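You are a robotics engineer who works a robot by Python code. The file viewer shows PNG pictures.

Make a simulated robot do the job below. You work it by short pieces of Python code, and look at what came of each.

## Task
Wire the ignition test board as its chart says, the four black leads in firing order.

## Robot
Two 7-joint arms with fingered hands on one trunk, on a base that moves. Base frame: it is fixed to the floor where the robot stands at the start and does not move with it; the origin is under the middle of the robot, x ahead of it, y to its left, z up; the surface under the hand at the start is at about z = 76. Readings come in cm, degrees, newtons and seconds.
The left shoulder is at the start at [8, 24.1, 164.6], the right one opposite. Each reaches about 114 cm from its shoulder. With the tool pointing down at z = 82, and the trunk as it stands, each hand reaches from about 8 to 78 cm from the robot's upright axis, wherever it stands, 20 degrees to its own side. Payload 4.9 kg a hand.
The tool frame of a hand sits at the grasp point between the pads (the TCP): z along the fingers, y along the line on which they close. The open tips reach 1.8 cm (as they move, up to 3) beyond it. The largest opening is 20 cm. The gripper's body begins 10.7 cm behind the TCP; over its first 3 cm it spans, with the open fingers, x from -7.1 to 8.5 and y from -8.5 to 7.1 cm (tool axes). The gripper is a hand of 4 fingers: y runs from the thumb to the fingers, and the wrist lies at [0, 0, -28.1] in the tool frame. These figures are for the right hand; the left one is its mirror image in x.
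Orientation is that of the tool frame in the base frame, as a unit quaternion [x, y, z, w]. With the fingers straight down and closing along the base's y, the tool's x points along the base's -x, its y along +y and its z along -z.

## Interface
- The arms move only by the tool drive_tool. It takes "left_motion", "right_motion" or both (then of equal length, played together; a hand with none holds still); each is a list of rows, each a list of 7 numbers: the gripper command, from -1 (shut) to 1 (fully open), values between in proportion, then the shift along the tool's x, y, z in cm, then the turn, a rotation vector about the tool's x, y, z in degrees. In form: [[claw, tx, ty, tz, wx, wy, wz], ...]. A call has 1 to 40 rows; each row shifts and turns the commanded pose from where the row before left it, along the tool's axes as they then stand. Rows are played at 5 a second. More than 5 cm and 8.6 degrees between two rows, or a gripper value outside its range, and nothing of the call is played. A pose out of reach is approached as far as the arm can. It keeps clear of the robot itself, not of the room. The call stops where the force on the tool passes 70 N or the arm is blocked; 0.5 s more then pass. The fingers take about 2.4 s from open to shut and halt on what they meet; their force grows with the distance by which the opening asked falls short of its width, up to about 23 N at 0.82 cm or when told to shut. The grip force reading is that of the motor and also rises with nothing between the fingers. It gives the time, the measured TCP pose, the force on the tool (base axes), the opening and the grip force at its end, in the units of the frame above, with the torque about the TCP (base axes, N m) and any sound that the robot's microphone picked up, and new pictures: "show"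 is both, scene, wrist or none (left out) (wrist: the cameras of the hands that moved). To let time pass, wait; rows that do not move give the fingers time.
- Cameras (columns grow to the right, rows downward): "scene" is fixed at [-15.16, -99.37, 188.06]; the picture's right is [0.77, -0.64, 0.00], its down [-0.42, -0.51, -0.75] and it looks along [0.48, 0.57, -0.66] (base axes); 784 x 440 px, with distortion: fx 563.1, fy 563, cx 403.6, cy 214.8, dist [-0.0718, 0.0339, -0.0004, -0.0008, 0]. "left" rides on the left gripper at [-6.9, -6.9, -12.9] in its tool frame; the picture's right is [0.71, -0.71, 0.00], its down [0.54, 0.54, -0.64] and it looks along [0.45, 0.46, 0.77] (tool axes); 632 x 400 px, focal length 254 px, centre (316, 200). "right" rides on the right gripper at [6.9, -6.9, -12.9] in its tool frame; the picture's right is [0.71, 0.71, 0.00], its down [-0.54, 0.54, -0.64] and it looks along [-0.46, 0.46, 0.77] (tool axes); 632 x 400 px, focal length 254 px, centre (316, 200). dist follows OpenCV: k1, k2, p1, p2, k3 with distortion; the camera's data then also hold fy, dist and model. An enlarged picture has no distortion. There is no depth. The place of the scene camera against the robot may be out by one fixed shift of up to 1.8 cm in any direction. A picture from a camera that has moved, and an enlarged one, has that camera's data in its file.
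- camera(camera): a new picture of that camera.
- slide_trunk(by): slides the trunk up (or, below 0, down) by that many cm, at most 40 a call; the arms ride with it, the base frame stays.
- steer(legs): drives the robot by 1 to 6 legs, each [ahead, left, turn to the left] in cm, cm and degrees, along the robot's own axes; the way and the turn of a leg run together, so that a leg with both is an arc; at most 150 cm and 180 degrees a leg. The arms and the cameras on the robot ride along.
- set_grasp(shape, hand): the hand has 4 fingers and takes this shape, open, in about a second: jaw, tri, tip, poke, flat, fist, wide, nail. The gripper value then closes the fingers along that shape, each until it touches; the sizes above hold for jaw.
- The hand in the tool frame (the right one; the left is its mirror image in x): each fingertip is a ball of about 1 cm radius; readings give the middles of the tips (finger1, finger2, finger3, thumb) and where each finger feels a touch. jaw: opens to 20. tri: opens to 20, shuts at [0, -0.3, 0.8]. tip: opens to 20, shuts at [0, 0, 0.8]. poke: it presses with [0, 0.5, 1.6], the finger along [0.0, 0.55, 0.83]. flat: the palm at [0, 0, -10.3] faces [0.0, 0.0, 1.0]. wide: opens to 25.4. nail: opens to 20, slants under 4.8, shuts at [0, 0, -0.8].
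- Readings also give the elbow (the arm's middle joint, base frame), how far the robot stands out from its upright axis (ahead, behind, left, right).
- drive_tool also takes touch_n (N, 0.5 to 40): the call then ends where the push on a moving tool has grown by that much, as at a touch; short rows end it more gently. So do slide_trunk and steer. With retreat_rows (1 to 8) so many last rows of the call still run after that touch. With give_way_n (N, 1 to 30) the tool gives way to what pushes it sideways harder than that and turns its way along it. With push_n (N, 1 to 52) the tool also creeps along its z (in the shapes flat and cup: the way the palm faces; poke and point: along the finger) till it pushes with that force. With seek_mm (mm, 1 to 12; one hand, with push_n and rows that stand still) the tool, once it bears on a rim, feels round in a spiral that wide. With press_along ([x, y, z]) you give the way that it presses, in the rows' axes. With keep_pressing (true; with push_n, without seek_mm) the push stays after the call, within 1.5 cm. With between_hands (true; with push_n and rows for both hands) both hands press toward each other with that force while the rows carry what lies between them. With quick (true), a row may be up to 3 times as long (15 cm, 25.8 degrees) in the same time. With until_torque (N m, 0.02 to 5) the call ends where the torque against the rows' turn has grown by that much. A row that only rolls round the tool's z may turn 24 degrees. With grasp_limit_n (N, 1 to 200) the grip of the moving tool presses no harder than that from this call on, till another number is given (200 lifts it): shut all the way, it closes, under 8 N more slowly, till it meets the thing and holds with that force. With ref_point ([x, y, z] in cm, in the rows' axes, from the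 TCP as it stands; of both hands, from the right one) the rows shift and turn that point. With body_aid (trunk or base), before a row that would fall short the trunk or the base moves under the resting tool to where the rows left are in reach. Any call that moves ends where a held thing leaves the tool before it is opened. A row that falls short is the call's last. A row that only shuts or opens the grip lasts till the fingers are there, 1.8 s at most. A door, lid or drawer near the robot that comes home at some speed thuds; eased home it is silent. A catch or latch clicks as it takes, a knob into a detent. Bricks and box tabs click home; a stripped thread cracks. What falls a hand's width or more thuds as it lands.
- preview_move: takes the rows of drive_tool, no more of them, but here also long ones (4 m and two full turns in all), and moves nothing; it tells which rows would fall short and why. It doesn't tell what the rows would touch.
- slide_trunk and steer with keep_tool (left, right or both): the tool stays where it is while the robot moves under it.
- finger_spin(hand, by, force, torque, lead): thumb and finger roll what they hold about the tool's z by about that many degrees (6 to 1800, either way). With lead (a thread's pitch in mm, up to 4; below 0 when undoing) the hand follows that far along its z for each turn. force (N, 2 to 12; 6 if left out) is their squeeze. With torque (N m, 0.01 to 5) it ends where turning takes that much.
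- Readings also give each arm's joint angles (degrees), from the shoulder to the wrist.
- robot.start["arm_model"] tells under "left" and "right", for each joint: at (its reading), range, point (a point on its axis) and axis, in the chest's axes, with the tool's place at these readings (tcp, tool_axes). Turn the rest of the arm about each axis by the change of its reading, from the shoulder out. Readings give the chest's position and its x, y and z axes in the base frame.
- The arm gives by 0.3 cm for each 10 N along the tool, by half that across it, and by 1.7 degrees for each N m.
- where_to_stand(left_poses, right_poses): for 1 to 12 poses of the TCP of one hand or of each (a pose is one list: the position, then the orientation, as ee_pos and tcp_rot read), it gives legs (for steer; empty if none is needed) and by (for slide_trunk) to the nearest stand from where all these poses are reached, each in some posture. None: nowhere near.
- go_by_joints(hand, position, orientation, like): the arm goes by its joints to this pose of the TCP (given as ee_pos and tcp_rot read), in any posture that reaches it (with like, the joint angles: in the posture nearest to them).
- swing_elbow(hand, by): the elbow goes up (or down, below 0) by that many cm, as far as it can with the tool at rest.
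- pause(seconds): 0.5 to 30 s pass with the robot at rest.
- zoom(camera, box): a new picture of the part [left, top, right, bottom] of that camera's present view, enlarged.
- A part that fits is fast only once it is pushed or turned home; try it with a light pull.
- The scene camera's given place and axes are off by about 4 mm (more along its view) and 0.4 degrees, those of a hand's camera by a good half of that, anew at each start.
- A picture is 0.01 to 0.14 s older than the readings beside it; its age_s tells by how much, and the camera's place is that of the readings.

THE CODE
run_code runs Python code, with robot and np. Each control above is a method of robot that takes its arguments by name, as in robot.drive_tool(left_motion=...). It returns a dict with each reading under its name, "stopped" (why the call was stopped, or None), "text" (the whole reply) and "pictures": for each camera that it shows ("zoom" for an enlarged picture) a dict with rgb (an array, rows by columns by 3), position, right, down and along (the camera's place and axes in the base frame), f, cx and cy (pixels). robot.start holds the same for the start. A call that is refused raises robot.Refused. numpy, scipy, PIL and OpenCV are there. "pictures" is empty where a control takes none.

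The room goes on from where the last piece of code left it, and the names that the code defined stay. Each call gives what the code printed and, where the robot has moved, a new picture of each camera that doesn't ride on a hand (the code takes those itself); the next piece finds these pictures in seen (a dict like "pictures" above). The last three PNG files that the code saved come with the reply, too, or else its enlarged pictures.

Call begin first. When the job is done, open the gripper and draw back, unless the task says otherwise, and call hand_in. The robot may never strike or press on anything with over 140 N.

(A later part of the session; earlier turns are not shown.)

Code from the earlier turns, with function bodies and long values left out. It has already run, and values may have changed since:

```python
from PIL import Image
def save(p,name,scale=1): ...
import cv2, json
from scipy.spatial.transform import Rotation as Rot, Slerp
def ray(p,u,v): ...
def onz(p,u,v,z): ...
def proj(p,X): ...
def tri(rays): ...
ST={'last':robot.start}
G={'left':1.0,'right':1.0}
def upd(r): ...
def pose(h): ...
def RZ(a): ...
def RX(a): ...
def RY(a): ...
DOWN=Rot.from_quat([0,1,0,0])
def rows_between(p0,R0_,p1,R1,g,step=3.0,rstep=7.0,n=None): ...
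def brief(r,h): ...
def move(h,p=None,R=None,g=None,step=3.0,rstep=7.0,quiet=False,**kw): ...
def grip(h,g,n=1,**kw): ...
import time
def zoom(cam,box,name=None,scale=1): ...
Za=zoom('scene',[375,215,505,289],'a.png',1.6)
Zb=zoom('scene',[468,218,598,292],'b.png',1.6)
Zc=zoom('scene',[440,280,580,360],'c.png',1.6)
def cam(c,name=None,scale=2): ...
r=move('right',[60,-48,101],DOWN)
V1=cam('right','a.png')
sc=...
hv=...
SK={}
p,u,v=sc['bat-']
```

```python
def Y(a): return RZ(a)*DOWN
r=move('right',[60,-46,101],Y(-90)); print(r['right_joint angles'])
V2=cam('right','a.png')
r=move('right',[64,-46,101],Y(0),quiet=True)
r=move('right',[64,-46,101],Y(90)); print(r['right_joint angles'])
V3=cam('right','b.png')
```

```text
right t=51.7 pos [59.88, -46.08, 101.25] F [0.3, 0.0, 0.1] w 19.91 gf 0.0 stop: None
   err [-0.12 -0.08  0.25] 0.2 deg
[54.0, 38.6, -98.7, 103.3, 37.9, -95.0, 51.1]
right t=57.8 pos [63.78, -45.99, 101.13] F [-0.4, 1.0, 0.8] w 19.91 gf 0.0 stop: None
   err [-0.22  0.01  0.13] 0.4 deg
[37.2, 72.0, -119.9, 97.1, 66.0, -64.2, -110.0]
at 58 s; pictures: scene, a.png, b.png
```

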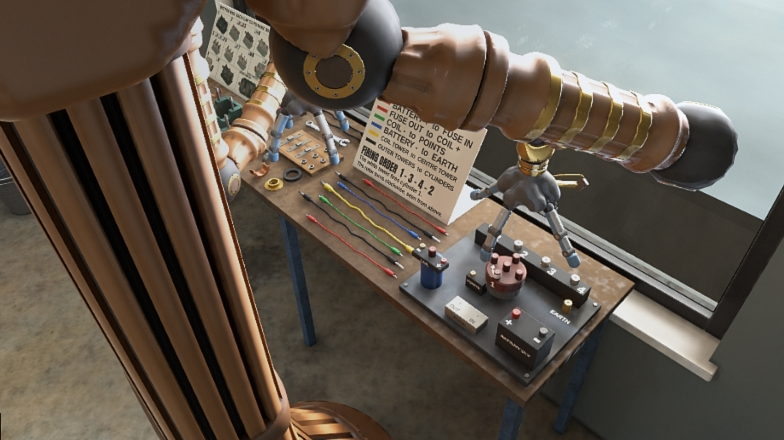

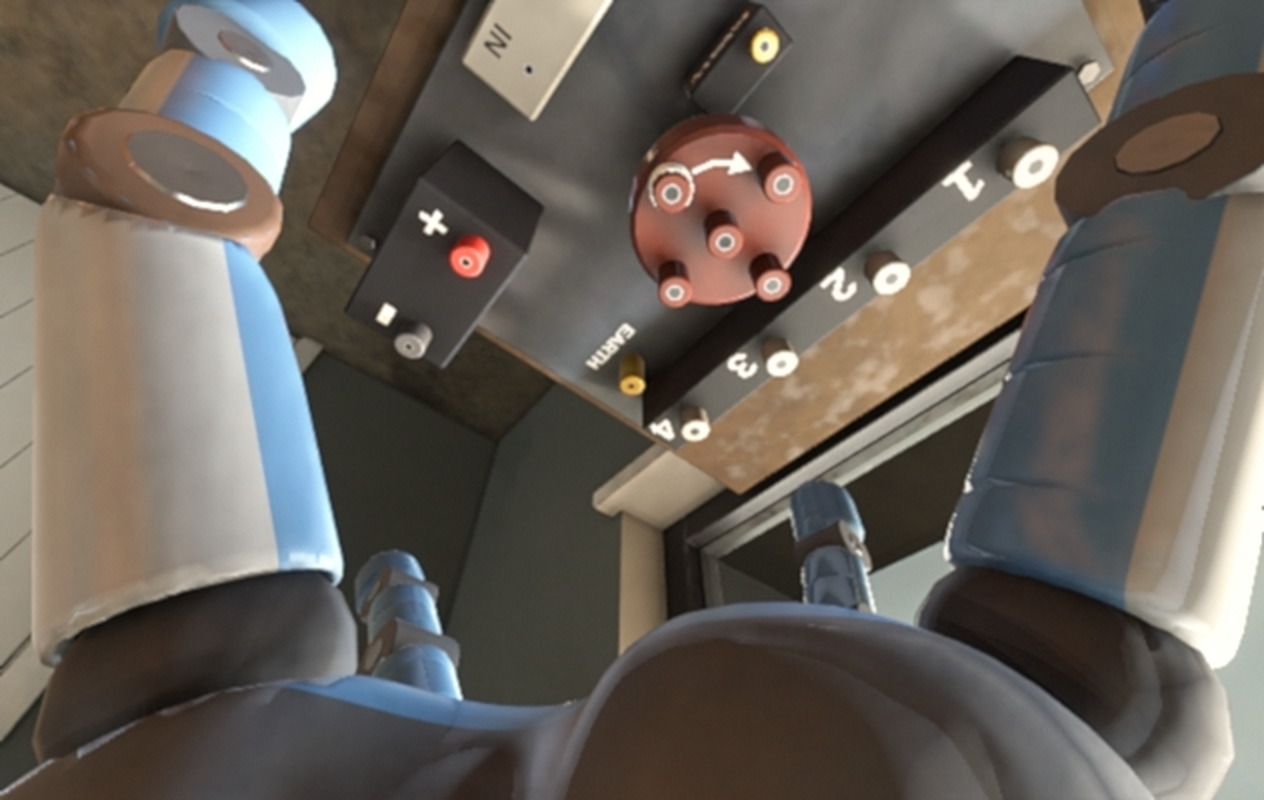

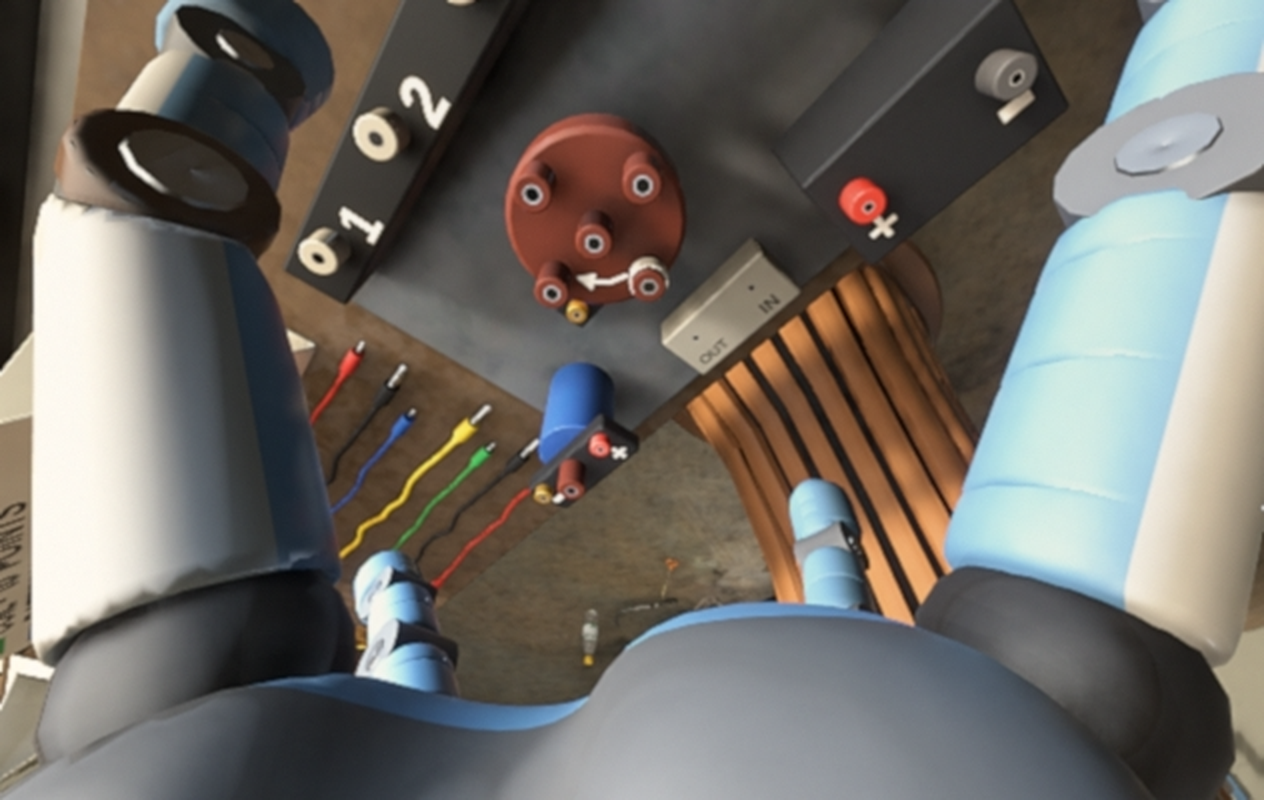

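```python
hv2={'points':(764,45),'c1':(1035,166),'c2':(892,278),'c3':(782,362),'c4':(695,431),'d1':(671,193),'d3':(784,184),'d4':(772,285),'d2':(675,292),'dC':(725,242),'fin':(528,69),'bat+':(466,262),'bat-':(409,346),'earth':(632,383)}
hv3={'coil-':(542,493),'coilT':(571,490),'coil+':(600,447),'points':(576,312),'c1':(317,258),'c2':(374,137),'d1':(649,286),'d3':(551,293),'d4':(533,194),'d2':(643,185),'dC':(594,243),'fout':(695,337),'fin':(751,287),'bat+':(869,206),'bat-':(1015,77)}
for k in sc:
    rs=[ray(V,h[k][0]/2,h[k][1]/2) for V,h in((V1,hv),(V2,hv2),(V3,hv3)) if k in h]
    X,e=tri(rs); SK[k]=X
    p,u,v=sc[k]; o,d=ray(p,u/1.6,v/1.6); off=(X-o)-d*((X-o)@d)
    print(k,X,np.round(e,2),'scene off',off)
def zat(c,X,half=None,ref=None,name=None,scale=1):
    ref=ref or cam(c)
    u,v=proj(ref,X); H,W=ref['rgb'].shape[:2]
    hw=half or W/12; hh=hw*H/W
    u=min(max(u,hw),W-hw); v=min(max(v,hh),H-hh)
    return zoom(c,[u-hw,v-hh,u+hw,v+hh],name,scale)
def crop(p,X,r=60,s=2,mark=True):
    u,v=proj(p,X); u0,v0=int(round(u))-r,int(round(v))-r
    im=Image.fromarray(p['rgb']).crop((u0,v0,u0+2*r,v0+2*r)).resize((2*r*s,2*r*s),Image.BICUBIC)
    a=np.array(im)
    if mark: cv2.drawMarker(a,(int((u-u0)*s),int((v-v0)*s)),(0,255,0),cv2.MARKER_CROSS,8,1)
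    return a
def sheet(ims,name,cols=6):
    h=max(i.shape[0] for i in ims);w=max(i.shape[1] for i in ims)
    rows=(len(ims)+cols-1)//cols; S=np.zeros((rows*h,min(cols,len(ims))*w,3),np.uint8)
    for i,im in enumerate(ims): S[(i//cols)*h:(i//cols)*h+im.shape[0],(i%cols)*w:(i%cols)*w+im.shape[1]]=im
    Image.fromarray(S).save(name)
t=time.time()
ims=[]
for k in hv3:
    z=zat('right',SK[k],ref=V3); ims.append(crop(z,SK[k],50,2))
sheet(ims,'a.png'); print(time.time()-t, z['f'],z['rgb'].shape)
```

```text
coil- [ 52.72 -24.88  87.29] [0.21 0.21] scene off [-0.94 -0.32 -0.88]
coilT [ 52.68 -28.74  89.11] [0.12 0.12] scene off [-0.82 -0.35 -0.82]
coil+ [ 53.14 -32.33  87.37] [0.1 0.1] scene off [-1.01 -0.47 -1.02]
points [ 59.98 -36.34  80.96] [0.11 0.15 0.25] scene off [-1.13 -0.55 -1.14]
c1 [ 74.97 -29.02  83.51] [0.07 0.13 0.13] scene off [-0.63 -0.35 -0.78]
c2 [ 75.8  -38.03  83.43] [0.07 0.13 0.18] scene off [-0.56 -0.64 -0.88]
c3 [ 76.78 -47.03  83.1 ] [0.05 0.05] scene off [-0.52 -1.06 -1.01]
c4 [ 77.38 -56.19  83.33] [0.01 0.01] scene off [-0.49 -1.36 -1.03]
d1 [ 60.32 -43.92  87.53] [0.09 0.15 0.23] scene off [-0.85 -0.71 -1.06]
d3 [ 63.98 -39.59  87.55] [0.06 0.17 0.22] scene off [-0.74 -0.55 -0.93]
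d4 [ 68.21 -43.3   87.57] [0.07 0.18 0.22] scene off [-0.62 -0.75 -0.96]
d2 [ 64.6  -47.54  87.58] [0.08 0.18 0.25] scene off [-0.67 -0.86 -1.  ]
dC [ 64.28 -43.59  87.59] [0.08 0.16 0.23] scene off [-0.71 -0.7  -0.97]
fout [ 51.22 -40.82  79.61] [0.15 0.15] scene off [-1.16 -0.63 -1.08]
fin [ 51.64 -46.5   79.32] [0.13 0.13 0.24] scene off [-1.3  -0.8  -1.22]
bat+ [ 55.08 -55.14  86.47] [0.1  0.15 0.24] scene off [-1.   -1.09 -1.2 ]
bat- [ 55.69 -62.94  86.33] [0.15 0.15] scene off [-1.05 -1.53 -1.33]
earth [ 72.55 -58.76  78.97] [0.1 0.1] scene off [-0.77 -1.69 -1.3 ]
7.14269495010376 1515.4 (400, 632, 3)
at 58 s; pictures: a.png
```

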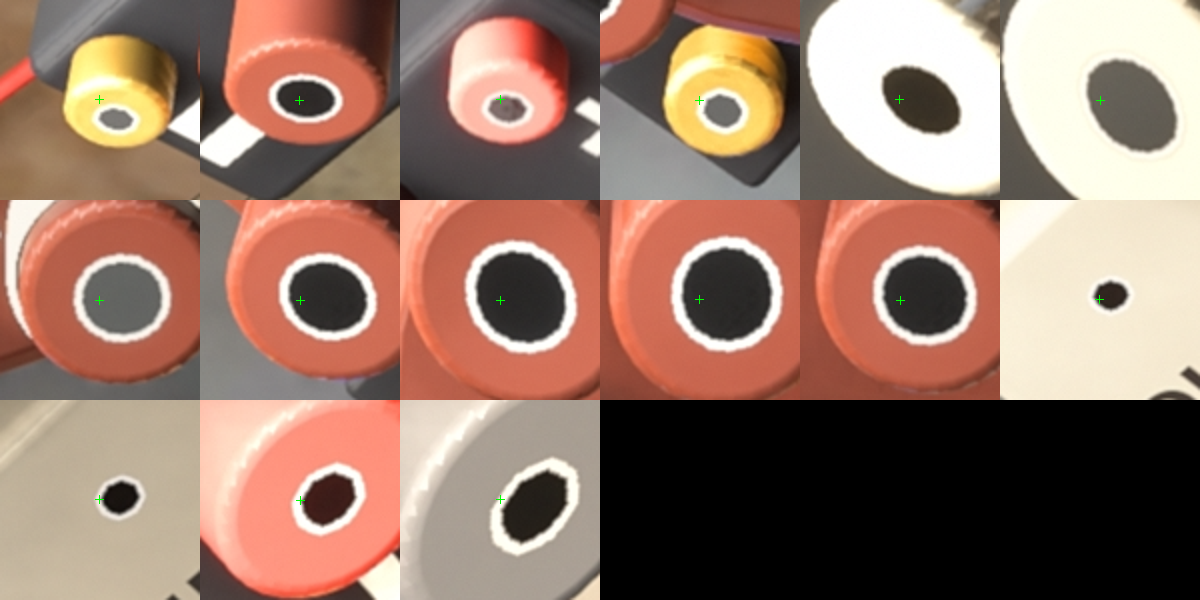

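```python
THICK={'coilT','c1','c2','c3','c4','d1','d2','d3','d4','dC'}
def projN(p,X):
    d=X-np.array(p['position']); zz=d@p['along']
    return p['cx']+p['f']*(d@p['right'])/zz, p['cy']+p['f']*(d@p['down'])/zz
def ortho(p,C,half=1.5,ppc=80,ex=(0,-1,0),ey=(-1,0,0)):
    # top view: picture right = ex, picture down = ey
    hx,hy=(half,half) if np.isscalar(half) else half
    a=(np.arange(int(2*hx*ppc))+.5)/ppc-hx; b=(np.arange(int(2*hy*ppc))+.5)/ppc-hy
    X=np.array(C,float)+a[None,:,None]*np.array(ex,float)+b[:,None,None]*np.array(ey,float)
    u,v=projN(p,X)
    return cv2.remap(p['rgb'],(u-.5).astype(np.float32),(v-.5).astype(np.float32),cv2.INTER_CUBIC)
def find_hole(p,X,thick,search=0.7,ppc=80):
    r0=0.36 if thick else 0.24
    half=search+r0+0.2
    im=ortho(p,X,half,ppc); g=im.astype(np.float32).min(2)*0.5+im.astype(np.float32).mean(2)*0.5
    best=None
    for r in (r0-0.03,r0,r0+0.03):
        n=int((r+0.09)*ppc); yy,xx=np.mgrid[-n:n+1,-n:n+1]; rr=np.hypot(xx,yy)/ppc
        ring=((rr>r)&(rr<r+0.07)).astype(np.float32); disk=((rr<r)&(rr>r-0.12)).astype(np.float32)
        K=ring/ring.sum()-disk/disk.sum()
        c=cv2.filter2D(g,-1,K); m=n+1; c[:m]=c[-m:]=-1e3; c[:,:m]=c[:,-m:]=-1e3
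        j,i=np.unravel_index(c.argmax(),c.shape)
        if best is None or c[j,i]>best[0]: best=(c[j,i],i,j,r)
    s,i,j,r=best
    P=np.array(X,float)+((i+.5)/ppc-half)*np.array([0,-1,0])+((j+.5)/ppc-half)*np.array([-1,0,0])
    cv2.circle(im,(int(i),int(j)),int(r*ppc),(0,255,0),1)
    return P,float(s),r,cv2.resize(im,(120,120),interpolation=cv2.INTER_AREA)
OBS={'right':[],'left':[]}
def survey(c,keys=None):
    ref=cam(c); ims=[]
    for k in keys or SK:
        X=SK[k]
        if (X-ref['position'])@ref['along']<3: continue
        u,v=proj(ref,X)
        if not(165<u<480 and 12<v<290): continue
        z=zat(c,X,ref=ref)
        P,s,r,im=find_hole(z,X,k in THICK)
        d=P-z['position']; xy=np.array([d@z['right'],d@z['down']])/(d@z['along'])
        M=np.array([z['right'],z['down'],z['along']]).T
        OBS[c].append(dict(k=k,xy=xy,o=np.array(z['position']),M=M,s=s,r=r,view=ST['last']['time']))
        cv2.putText(im,'%s %d'%(k,s),(2,12),0,0.4,(0,255,255),1); ims.append(im)
    return ims
ims=survey('right')
for p,a in (([58,-40,100],60),([62,-52,100],20),([60,-38,101],-20),([66,-50,100],-60),([56,-48,100],-110),([62,-36,101],-150)):
    move('right',p,Y(a),quiet=True); grip('right',1,2)
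    ims+=survey('right')
sheet(ims,'a.png',11); print(len(ims))
```

```text
89
at 72 s; pictures: scene, a.png
```

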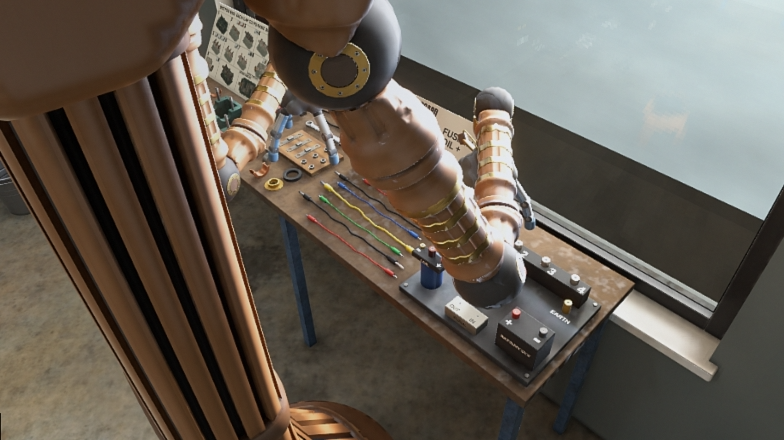

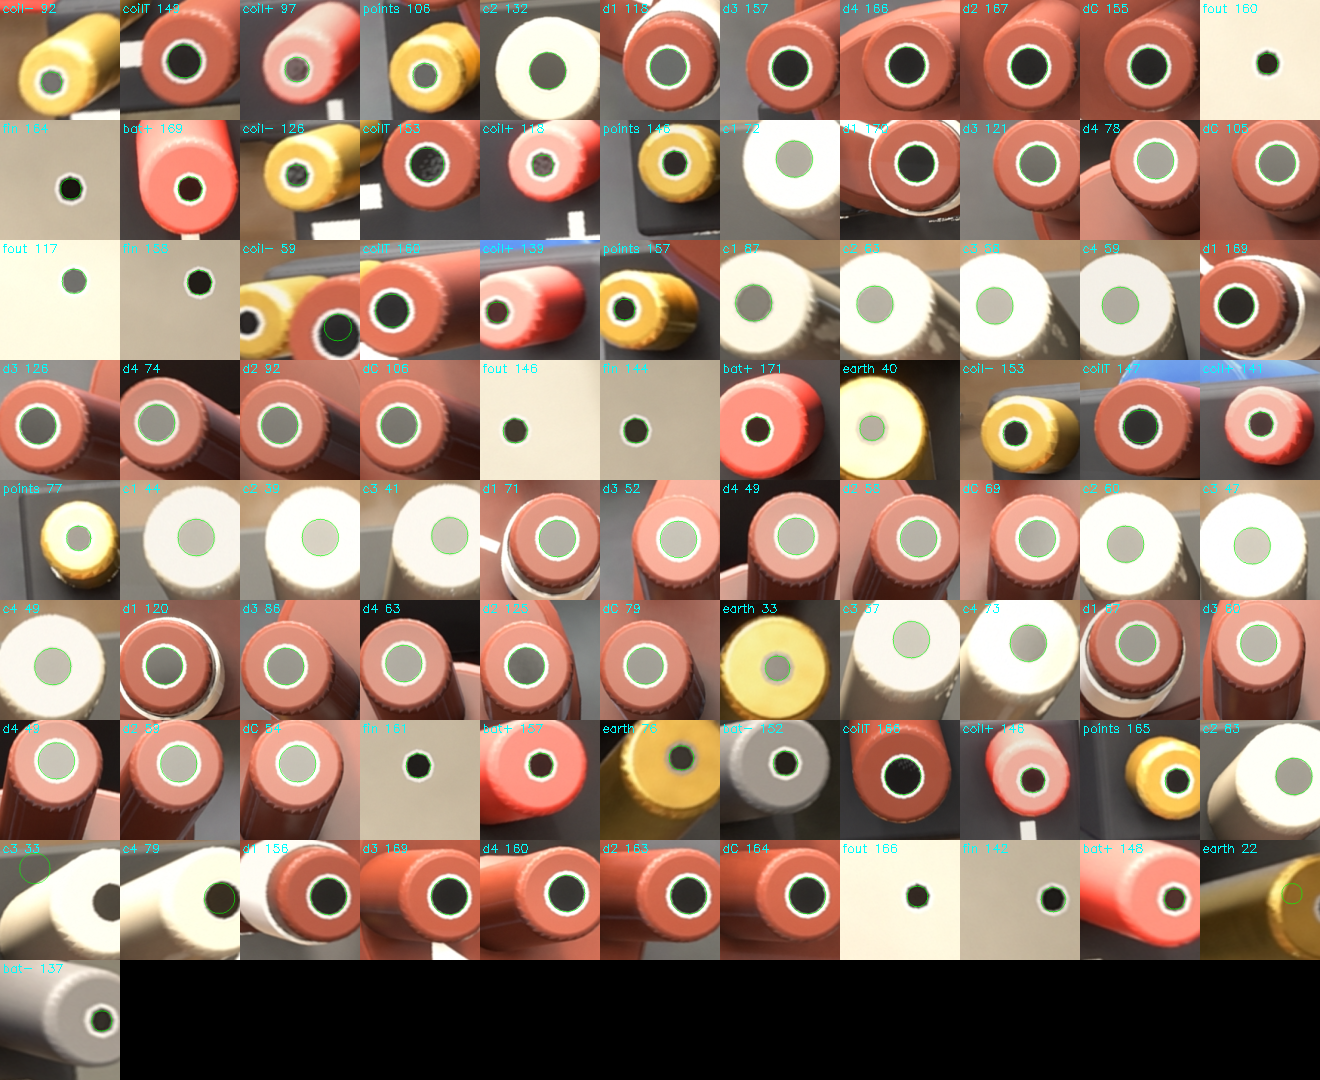

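```python
from scipy.optimize import least_squares
print(ST['last']['right_elbow'],ST['last']['right_joint angles'])
def bundle(cams,sv=0.15,sr=0.15,SK0=None):
    SK0=SK0 or SK
    keys=list(SK0); obs=[(c,o) for c in cams for o in OBS[c]]
    views=sorted({(c,o['view']) for c,o in obs})
    n=len(keys)*3; nc=7*len(cams)
    def res(x):
        P=x[:n].reshape(-1,3); C=x[n:n+nc].reshape(-1,7); Vv=x[n+nc:].reshape(-1,6)
        out=[]
        Rc=[Rot.from_rotvec(np.radians(c[3:6])).as_matrix() for c in C]; Rv=Rot.from_rotvec(np.radians(Vv[:,3:])).as_matrix()
        for c,o in obs:
            ci=cams.index(c); vi=views.index((c,o['view']))
            org=o['o']+o['M']@C[ci,:3]+Vv[vi,:3]; M=Rv[vi]@o['M']@Rc[ci]
            d=M.T@(P[keys.index(o['k'])]-org)
            out+=list((d[:2]/d[2]*(1+C[ci,6]/100)-o['xy'])*d[2]/0.02)
        return np.r_[out,(C[:,:3]/0.3).ravel(),(C[:,3:6]/0.3).ravel(),C[:,6]/1.0,(Vv[:,:3]/sv).ravel(),(Vv[:,3:]/sr).ravel()]
    x0=np.r_[np.array([SK0[k] for k in keys]).ravel(),np.zeros(nc+6*len(views))]
    s=least_squares(res,x0,loss='soft_l1',f_scale=2)
    r=res(s.x)[:2*len(obs)].reshape(-1,2)*0.02; e=np.linalg.norm(r,axis=1)
    print('median res',np.median(e),'outliers',[(obs[i][1]['k'],round(e[i],2)) for i in np.where(e>0.08)[0]])
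    C=s.x[n:n+nc].reshape(-1,7); print('cam',C)
    for v,d in zip(views,s.x[n+nc:].reshape(-1,6)): print(v,d)
    return dict(zip(keys,s.x[:n].reshape(-1,3))),dict(zip(cams,C))
OBS['right']=[o for o in OBS['right'] if not((o['k'],int(o['s'])) in (('coil-',59),('c3',33),('earth',22),('c4',79)))]
SK1,CC=bundle(['right'])
for k in SK1: print(k,SK1[k])
```

```text
[31.27, -63.69, 124.49] [31.2, 25.2, -72.5, 94.9, 24.2, -101.7, 104.8]
median res 0.002891111933310792 outliers []
cam [[-0.09  0.31  0.25 -0.1   0.01  0.06  0.08]]
('right', 57.8) [ 0.02  0.06  0.06  0.04  0.01 -0.08]
('right', 59.8) [-0.16  0.02  0.06 -0.01  0.12  0.04]
('right', 61.9) [ 0.03 -0.06 -0.03 -0.06 -0.07 -0.03]
('right', 64.1) [ 0.06 -0.   -0.05  0.02 -0.05  0.  ]
('right', 66.2) [-0.01 -0.07  0.01 -0.01  0.04  0.  ]
('right', 69.5) [ 0.05  0.04 -0.02 -0.01 -0.03  0.04]
('right', 71.6) [-0.01  0.01 -0.03  0.04 -0.01  0.02]
coil- [ 52.92 -25.51  88.61]
coilT [ 53.01 -29.11  90.01]
coil+ [ 53.49 -32.67  88.61]
points [ 60.04 -36.86  82.82]
c1 [ 74.4  -29.84  85.01]
c2 [ 75.09 -38.51  85.03]
c3 [ 75.78 -47.16  85.02]
c4 [ 76.46 -55.81  85.04]
d1 [ 60.41 -44.03  88.81]
d3 [ 63.89 -39.95  88.82]
d4 [ 67.97 -43.43  88.82]
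d2 [ 64.49 -47.51  88.82]
dC [ 64.19 -43.73  88.82]
fout [ 51.65 -40.93  81.04]
fin [ 52.1  -46.51  81.04]
bat+ [ 55.36 -54.75  87.82]
earth [ 71.65 -58.15  81.44]
bat- [ 55.95 -62.1   87.84]
at 72 s; pictures: none, as the robot has not moved
```

```python
SK=dict(SK1)
move('right',[52,-60,103],Y(-60),quiet=True)
move('right',[45,-85,103],Y(-20))
upd(robot.set_grasp(shape='tip',hand='left')); G['left']=1
ims=[]
move('left',[48,-20,102],Y(0),quiet=True)
for p,a in (([58,-38,101],0),([60,-46,100],-50),([62,-40,101],-95),([60,-48,100],-20),([58,-40,100],40),([62,-46,101],90)):
    r=move('left',p,Y(a),quiet=True); grip('left',1,2)
    print(r['left_joint angles'],r['left_elbow'],pose('left')[0])
    ims+=survey('left')
sheet(ims,'a.png',11); print(len(ims))
```

```text
right t=77.5 pos [45.06, -84.7, 103.17] F [0.5, -0.8, 0.5] w 19.91 gf 0.1 stop: None
   err [0.06 0.3  0.17] 0.1 deg
[-8.7, 13.7, -28.9, 93.9, 6.7, -105.7, 128.8] [25.47, -12.68, 121.91] [ 58.21 -38.2  101.  ]
[-10.4, 23.1, -38.3, 82.5, 14.3, -100.2, 88.8] [31.6, -14.79, 124.53] [ 59.94 -45.88  99.96]
[2.1, 23.2, -46.9, 86.2, 17.0, -101.9, 40.9] [32.32, -10.97, 124.85] [ 62.08 -39.93 101.08]
[-17.0, 24.0, -32.2, 79.5, 12.8, -99.7, 119.3] [31.65, -16.74, 125.38] [ 59.93 -48.01  99.95]
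[-17.8, 13.8, -20.0, 91.3, 5.0, -104.0, 168.6] [25.45, -14.45, 122.07] [ 57.95 -40.1   99.95]
[-79.2, 65.3, 107.2, 79.6, -67.4, -70.1, 172.0] [23.29, -46.99, 145.09] [ 62.1  -46.01 101.17]
69
at 100 s; pictures: scene, a.png
```

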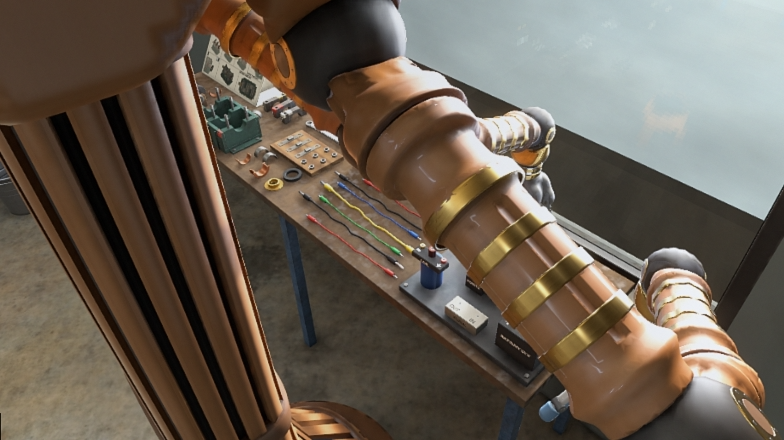

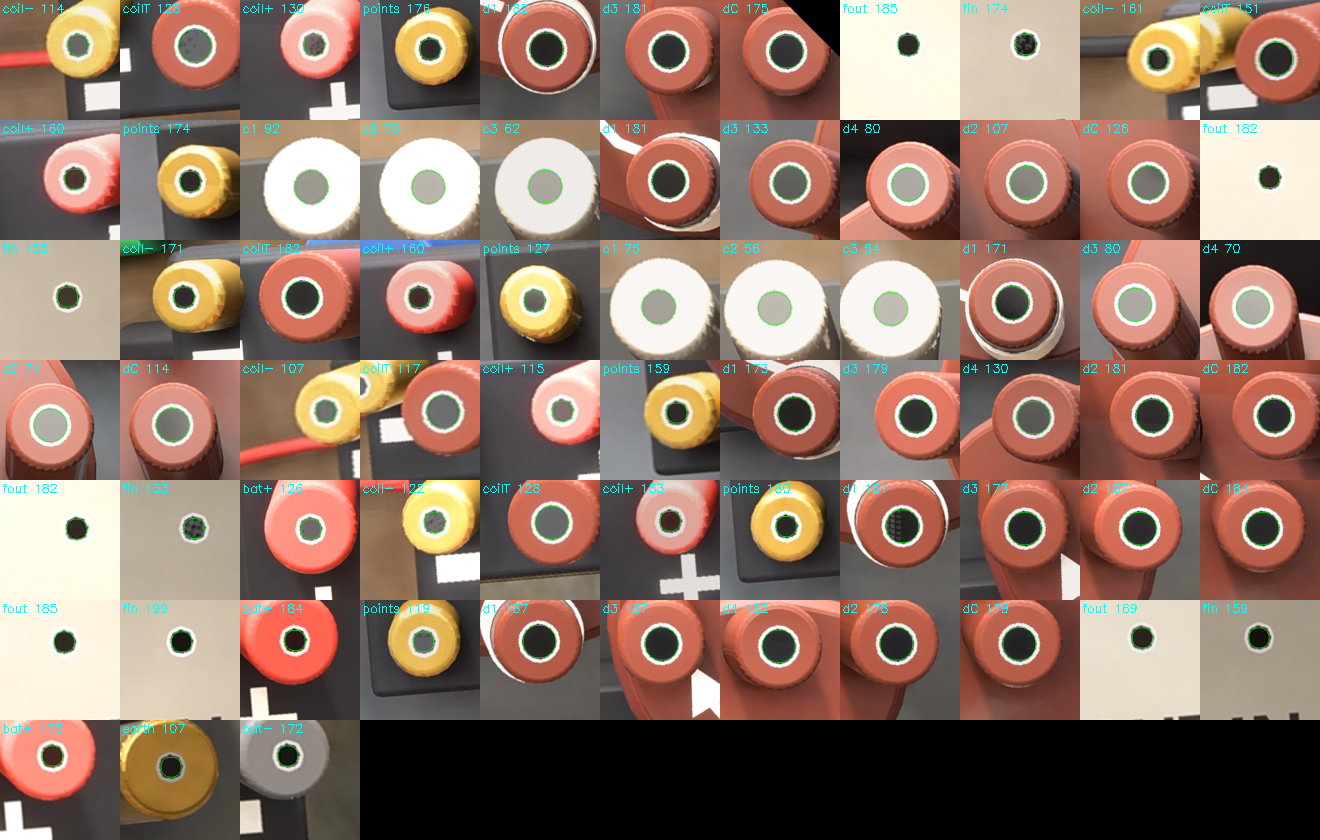

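```python
r=move('left',[55,-35,102],Y(20),quiet=True)
r=move('left',[48,-5,100],Y(-60)); print(r['left_joint angles'],r['left_elbow'])
SK1,CC=bundle(['right','left'],0.07,0.07)
SK=dict(SK1)
for k in SK: print(k,SK[k])
# scene camera
def fixp(p,c6):
    q=dict(p); M=np.array([p['right'],p['down'],p['along']]).T
    q['position']=np.array(p['position'])+M@c6[:3]; M=M@Rot.from_rotvec(np.radians(c6[3:6])).as_matrix()
    q['right'],q['down'],q['along']=M.T; q['f']=p['f']*(1+c6[6]/100)
    if 'fy' in q: q['fy']=p['fy']*(1+c6[6]/100)
    return q
def res(x):
    out=[]
    for k,(p,u,v) in sc.items(): out+=list((proj(fixp(p,np.r_[x,0]),SK[k])-np.array([u,v])/1.6)/0.7)
    return np.r_[out,x[:3]/1.2,x[3:]/0.4]
s=least_squares(res,np.zeros(6)); CC['scene']=np.r_[s.x,0]; print(s.x,np.abs(s.fun[:-6]).max())
def cam(c,name=None,scale=2):
    p=fixp(robot.camera(camera=c)['pictures'][c],CC[c])
    if name: save(p,name,scale)
    return p
def zoom(c,box,name=None,scale=1):
    z=fixp(robot.zoom(camera=c,box=[int(round(b)) for b in box])['pictures']['zoom'],CC[c])
    if name: save(z,name,scale)
    return z
```

```text
left t=106.1 pos [47.94, -5.03, 100.11] F [0.1, 0.1, -0.2] w 19.97 gf 0.1 stop: None
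   err [-0.06 -0.03  0.11] 0.4 deg
[-87.6, 34.6, 122.0, 118.4, -29.2, -97.5, -13.7] [16.24, -32.06, 126.43]
median res 0.004217031153339665 outliers []
cam [[-0.09  0.23  0.39 -0.11 -0.01  0.08  0.08]
 [-0.11  0.2  -0.01  0.07  0.    0.11 -0.01]]
('left', 84.2) [-0.08 -0.01 -0.    0.01  0.01  0.02]
('left', 86.8) [-0.04 -0.01 -0.05 -0.01 -0.02 -0.03]
('left', 89.1) [-0.07 -0.16  0.04 -0.07  0.03  0.08]
('left', 92.2) [-0.05  0.04 -0.03  0.01  0.06 -0.04]
('left', 94.9) [-0.02 -0.    0.02 -0.01  0.02 -0.  ]
('left', 99.8) [-0.08  0.05  0.04  0.01  0.   -0.02]
('right', 57.8) [ 0.09  0.05  0.06  0.04 -0.01 -0.07]
('right', 59.8) [-0.1  -0.    0.06 -0.    0.09  0.04]
('right', 61.9) [ 0.08 -0.07 -0.03 -0.05 -0.06 -0.03]
('right', 64.1) [ 0.1   0.   -0.04  0.01 -0.05 -0.  ]
('right', 66.2) [ 0.01 -0.04 -0.   -0.01  0.01 -0.01]
('right', 69.5) [ 0.11  0.07 -0.01  0.02 -0.04  0.03]
('right', 71.6) [ 0.06  0.02 -0.03  0.05 -0.03  0.02]
coil- [ 53.01 -25.54  88.49]
coilT [ 53.1  -29.12  89.88]
coil+ [ 53.58 -32.68  88.48]
points [ 60.11 -36.86  82.7 ]
c1 [ 74.45 -29.86  84.89]
c2 [ 75.14 -38.51  84.91]
c3 [ 75.83 -47.16  84.9 ]
c4 [ 76.5  -55.79  84.92]
d1 [ 60.48 -44.02  88.68]
d3 [ 63.95 -39.95  88.68]
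d4 [ 68.03 -43.42  88.69]
d2 [ 64.55 -47.5   88.68]
dC [ 64.25 -43.72  88.68]
fout [ 51.73 -40.93  80.92]
fin [ 52.18 -46.49  80.91]
bat+ [ 55.43 -54.73  87.68]
earth [ 71.69 -58.13  81.32]
bat- [ 56.01 -62.08  87.7 ]
[ 0.68  0.99  0.04  0.18 -0.19  0.37] 1.0410460758622875
at 106 s; pictures: scene
```

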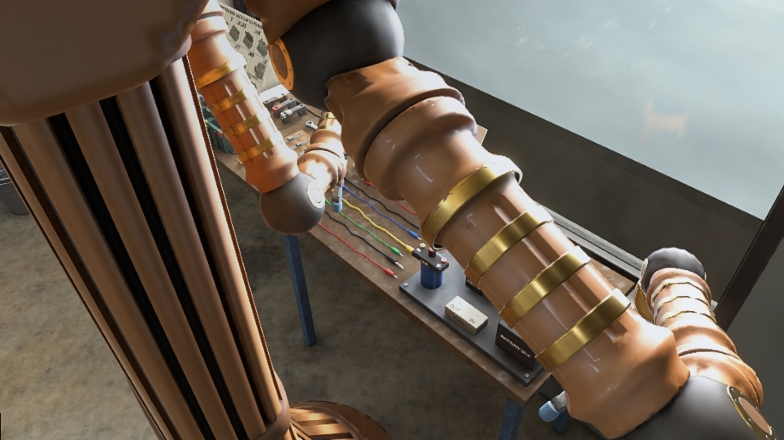

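```python
move('left',[38,5,104],Y(-80),quiet=True)
q=Y(-86).as_quat().tolist()
try:
    r=upd(robot.go_by_joints(hand='left',position=[40,12,102],orientation=q,like=[50,20,-50,110,20,-105,0]))
    print(r['left_joint angles'],r['left_elbow'],r['stopped'])
except robot.Refused as e: print(e)
r=move('right',[48,-66,103],Y(-40)); print(r['right_joint angles'],r['right_elbow'])
```

```text
it found no way there; nothing moved
right t=109.7 pos [48.09, -66.09, 102.89] F [1.6, -1.4, -0.6] w 19.91 gf 0.0 stop: None
   err [ 0.09 -0.09 -0.11] 0.5 deg
[85.8, 58.9, -122.5, 120.5, 46.9, -82.5, -3.0] [18.07, -93.74, 139.7]
at 110 s; pictures: scene
```

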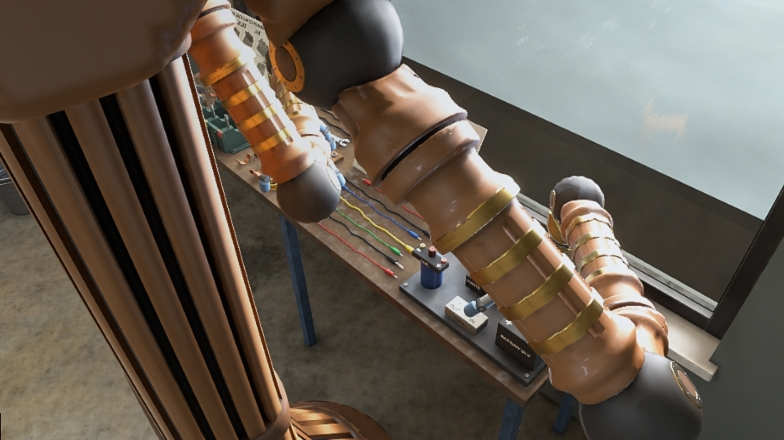

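```python
print(ST['last']['left_joint angles'],ST['last']['left_elbow'])
r=move('left',[44,10,94],Y(-86)); print(r['left_joint angles'],r['left_elbow'])
r=upd(robot.swing_elbow(hand='left',by=-15)); print(r['left_joint angles'],r['left_elbow'],r['stopped'])
try:
    r=upd(robot.go_by_joints(hand='left',position=[44,10,94],orientation=q,like=[50,15,-30,95,10,-105,0]))
    print(r['left_joint angles'],r['left_elbow'],r['stopped'])
except robot.Refused as e: print(e)
L=cam('left','a.png')
```

```text
[-78.6, 36.8, 133.2, 130.3, -26.4, -101.5, -56.8] [19.92, -32.05, 127.31]
left t=111.2 pos [43.93, 9.9, 93.89] F [0.2, -0.9, 0.4] w 19.97 gf 0.1 stop: None
   err [-0.07 -0.1  -0.11] 0.7 deg
[-70.7, 26.7, 125.4, 109.8, -21.2, -93.8, -54.9] [21.17, -24.4, 123.51]
[-92.3, 17.3, 135.8, 109.9, -11.7, -97.4, -42.1] [14.59, -19.41, 120.58] None
[35.9, -11.2, -4.5, 110.0, -0.8, -98.7, -27.7] [8.36, -11.54, 119.94] None
at 121 s; pictures: scene, a.png
```

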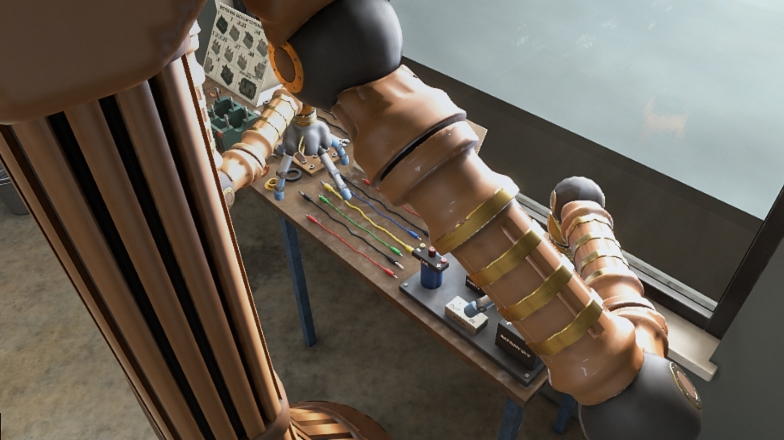

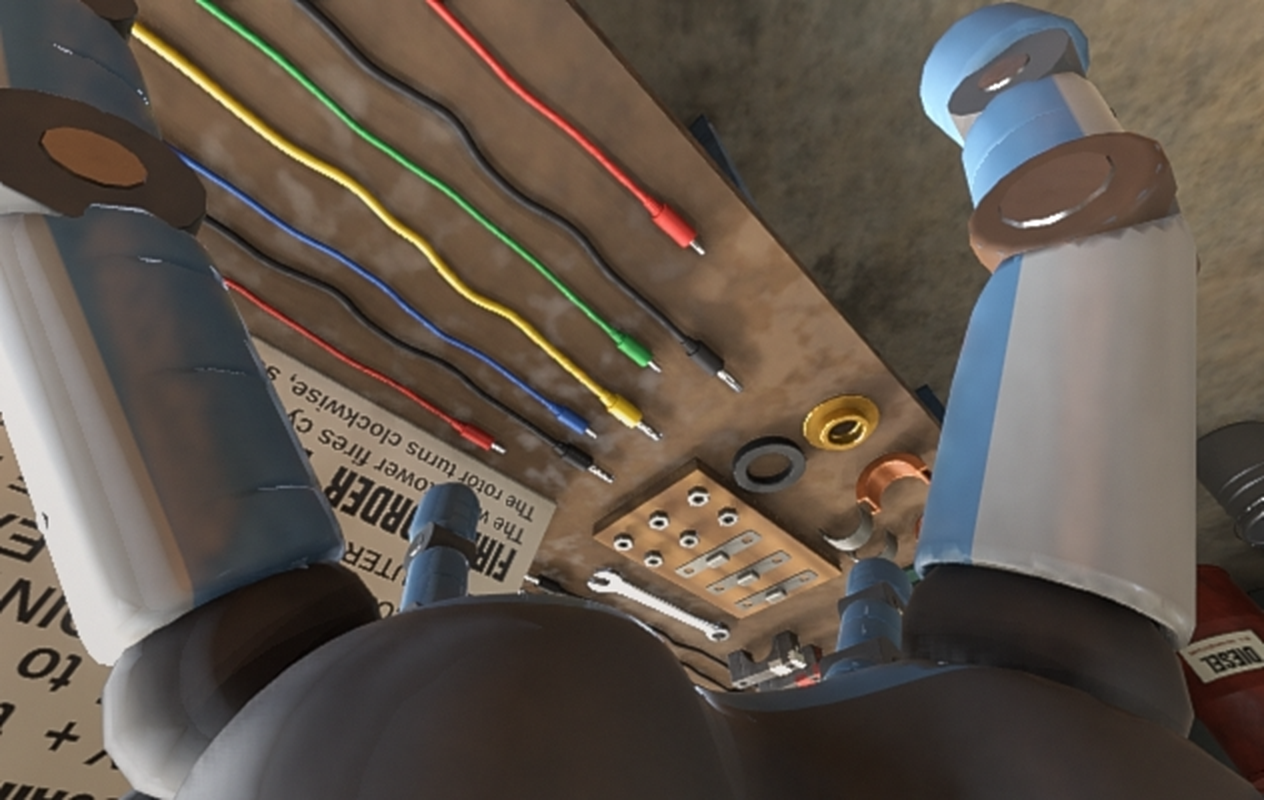

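```python
def zcover(c,pts,ref=None):
    ref=ref or cam(c); H,W=ref['rgb'].shape[:2]
    uv=np.array([proj(ref,p) for p in pts]); lo=np.maximum(uv.min(0),0); hi=np.minimum(uv.max(0),[W,H])
    hw=max((hi[0]-lo[0])/2,(hi[1]-lo[1])/2*W/H,W/12); hw=min(hw,W/2); hh=hw*H/W
    u,v=(lo+hi)/2; u=min(max(u,hw),W-hw); v=min(max(v,hh),H-hh)
    return zoom(c,[u-hw,v-hh,u+hw,v+hh])
def gridded(p,C,half,ppc,step=1):
    hx,hy=(half,half) if np.isscalar(half) else half
    im=ortho(p,C,half,ppc).copy(); ov=im.copy()
    ys=[y for y in np.arange(np.ceil((C[1]-hx)/step)*step,C[1]+hx,step)]; xs=[x for x in np.arange(np.ceil((C[0]-hy)/step)*step,C[0]+hy,step)]
    for y in ys: i=int((C[1]+hx-y)*ppc); cv2.line(ov,(i,0),(i,im.shape[0]),(255,255,255),1)
    for x in xs: j=int((C[0]+hy-x)*ppc); cv2.line(ov,(0,j),(im.shape[1],j),(255,255,255),1)
    im=cv2.addWeighted(im,0.7,ov,0.3,0)
    for y in ys: cv2.putText(im,'%g'%y,(int((C[1]+hx-y)*ppc)+2,12),0,0.42,(0,255,255),1)
    for x in xs: cv2.putText(im,'%g'%x,(2,int((C[0]+hy-x)*ppc)-2),0,0.42,(0,255,255),1)
    return im
def top(c,C,half=4,ppc=80,name=None,step=1):
    hx,hy=(half,half) if np.isscalar(half) else half
    C=np.array(C,float)
    z=zcover(c,[C+[a*hy,b*hx,0] for a in(-1,1) for b in(-1,1)])
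    im=gridded(z,C,half,ppc,step)
    if name: Image.fromarray(im).save(name)
    return im,z
print(onz(L,680/2,228/2,76.65))
top('left',[44,12,76.65],4,100,'a.png')
top('left',[54,20,76.65],(20,16),28,'b.png',2);
```

```text
[43.47 13.48 76.65]
at 121 s; pictures: a.png, b.png
```

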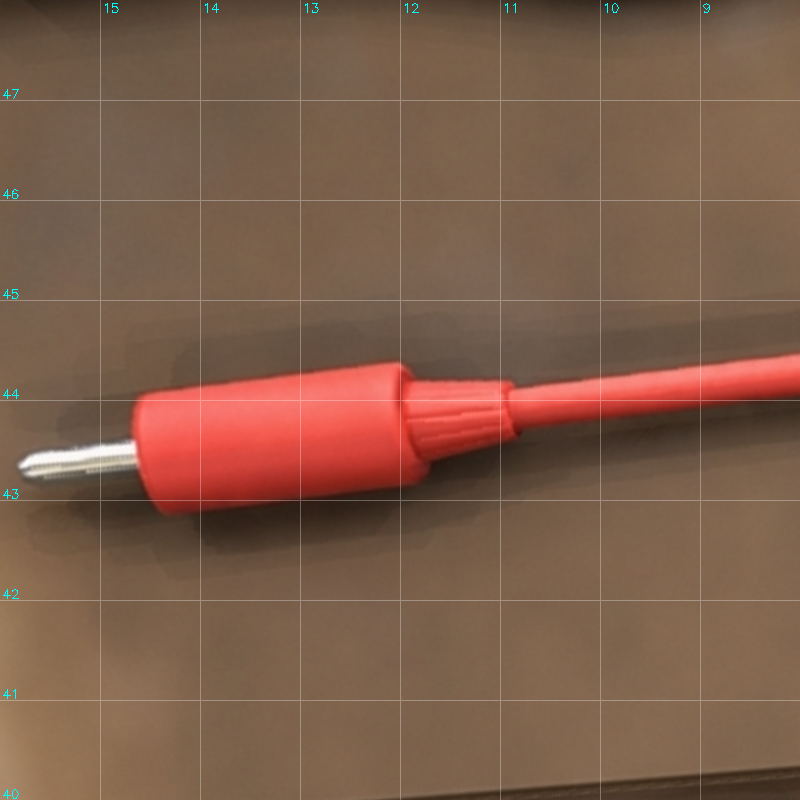

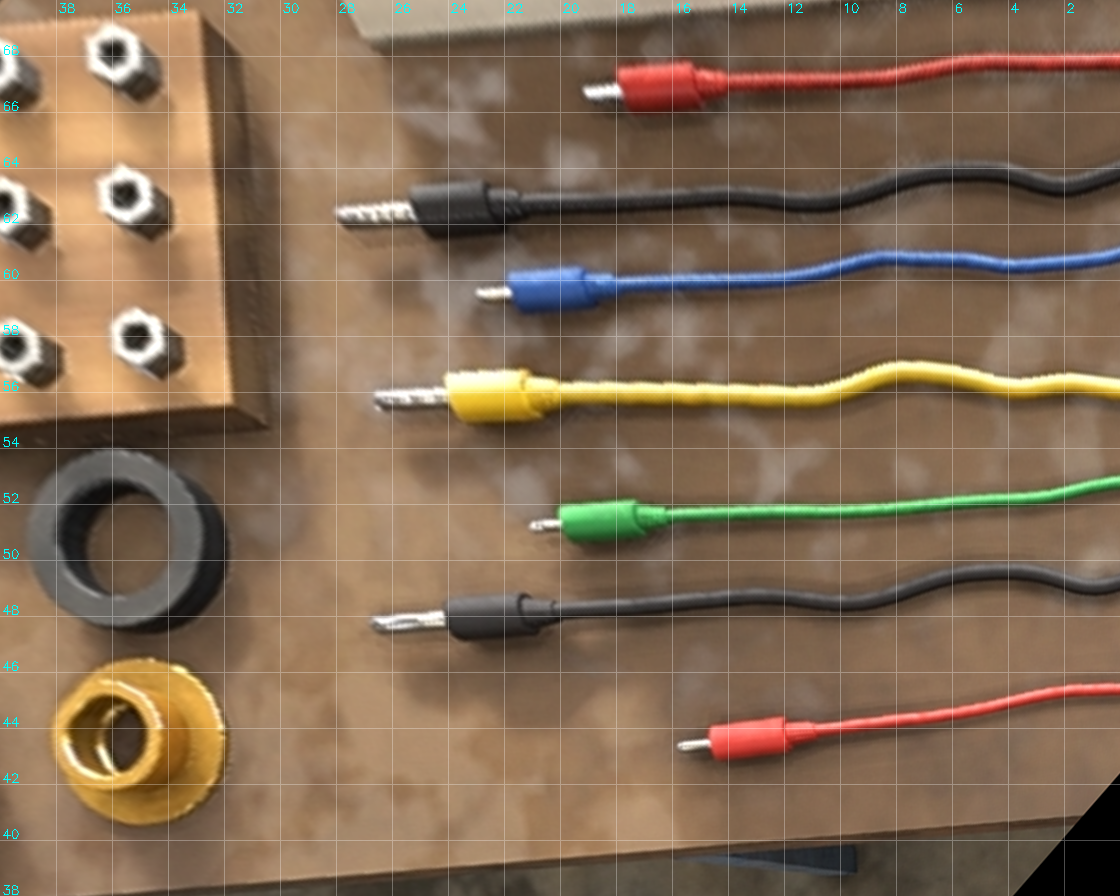

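```python
def fine(h,p,R=None,tol=0.08,n=3,**kw):
    p=np.array(p,float)
    r=move(h,p,R,quiet=True,**kw)
    for i in range(n):
        if r['stopped']: break
        p2,R2=pose(h)
        if np.linalg.norm(p2-p)<tol: break
        r=move(h,p,R,quiet=True,**kw)
    brief(r,h); return r
G['left']=-0.7
move('left',[43.65,13.0,82],Y(-83.4),g=-0.7)
fine('left',[43.65,13.0,79.2],Y(-83.4))
r=move('left',[43.65,13.0,77.2],Y(-83.4),step=0.2,touch_n=3)
print(r['text'])
L=cam('left','a.png')
z=zoom('left',[236,150,396,250],'b.png',2)
```

```text
left t=122.9 pos [43.6, 12.98, 82.28] F [-0.5, -0.2, 0.1] w 11.49 gf 0.0 stop: None
   err [-0.05 -0.02  0.28] 0.5 deg
left t=125.6 pos [43.74, 12.91, 79.33] F [0.1, 0.5, 0.1] w 3.02 gf 0.0 stop: None
left t=128.0 pos [43.63, 13.25, 77.91] F [-0.4, 0.1, 1.3] w 3.04 gf 0.1 stop: stopped in row 9 (left hand): the force on the tool changed by as much as was asked; the commanded pose now lies on the row's line, as far along as the tool got
   err [-0.02  0.25  0.71] 0.6 deg
time: 128.0
left_ee_pos: [43.63, 13.25, 77.91]
left_tcp_rot: [0.664, 0.747, -0.001, -0.005]
left_wrist_force: [-0.4, 0.1, 1.3]
left_moment: [0.04, 0.03, -0.01]
left_grip_width: 3.04
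left_grip_force: 0.1
left_shape: tip
left_fingertips: [[-14.57, 0.02, -1.28], [-0.05, 2.53, 0.82], [14.62, 0.02, -1.28], [-0.05, -2.5, 0.72]]
left_touch: [-, -, -, [-0.32, -2.55, 2.01]]
left_joint angles: [36.2, -6.3, -1.5, 83.1, -0.5, -76.9, -27.9]
left_elbow: [11.19, -9.18, 119.63]
right_ee_pos: [48.09, -66.07, 102.89]
right_tcp_rot: [0.341, 0.94, -0.001, -0.004]
right_wrist_force: [0.2, 0.0, -0.5]
right_moment: [0.02, -0.04, 0.01]
right_grip_width: 19.91
right_grip_force: 0.1
right_shape: tip
right_fingertips: [[14.63, -0.02, -1.35], [0.04, 11.02, 0.81], [-14.45, 0.04, -1.09], [-0.04, -11.01, 0.81]]
right_joint angles: [85.8, 58.9, -122.4, 120.5, 47.1, -82.5, -3.2]
right_elbow: [18.4, -93.69, 139.71]
left joints allow a turn about the tool's z of: [140.0, -200.0]
trunk travel left (down, up): [-66.3, 17.7]
robot x, y, heading: [4.18, -32.8, 0.1]
stands out: [56.8, 30.0, 61.8, 70.2]
chest position: [4.38, -32.78, 164.36]
chest axes: [[1.0, 0.0003, -0.0022], [-0.0003, 1.0, 0.0009], [0.0022, -0.0009, 1.0]]
stopped in row 9 (left hand): the force on the tool changed by as much as was asked; the commanded pose now lies on the row's line, as far along as the tool got
at 128 s; pictures: scene, a.png, b.png
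```

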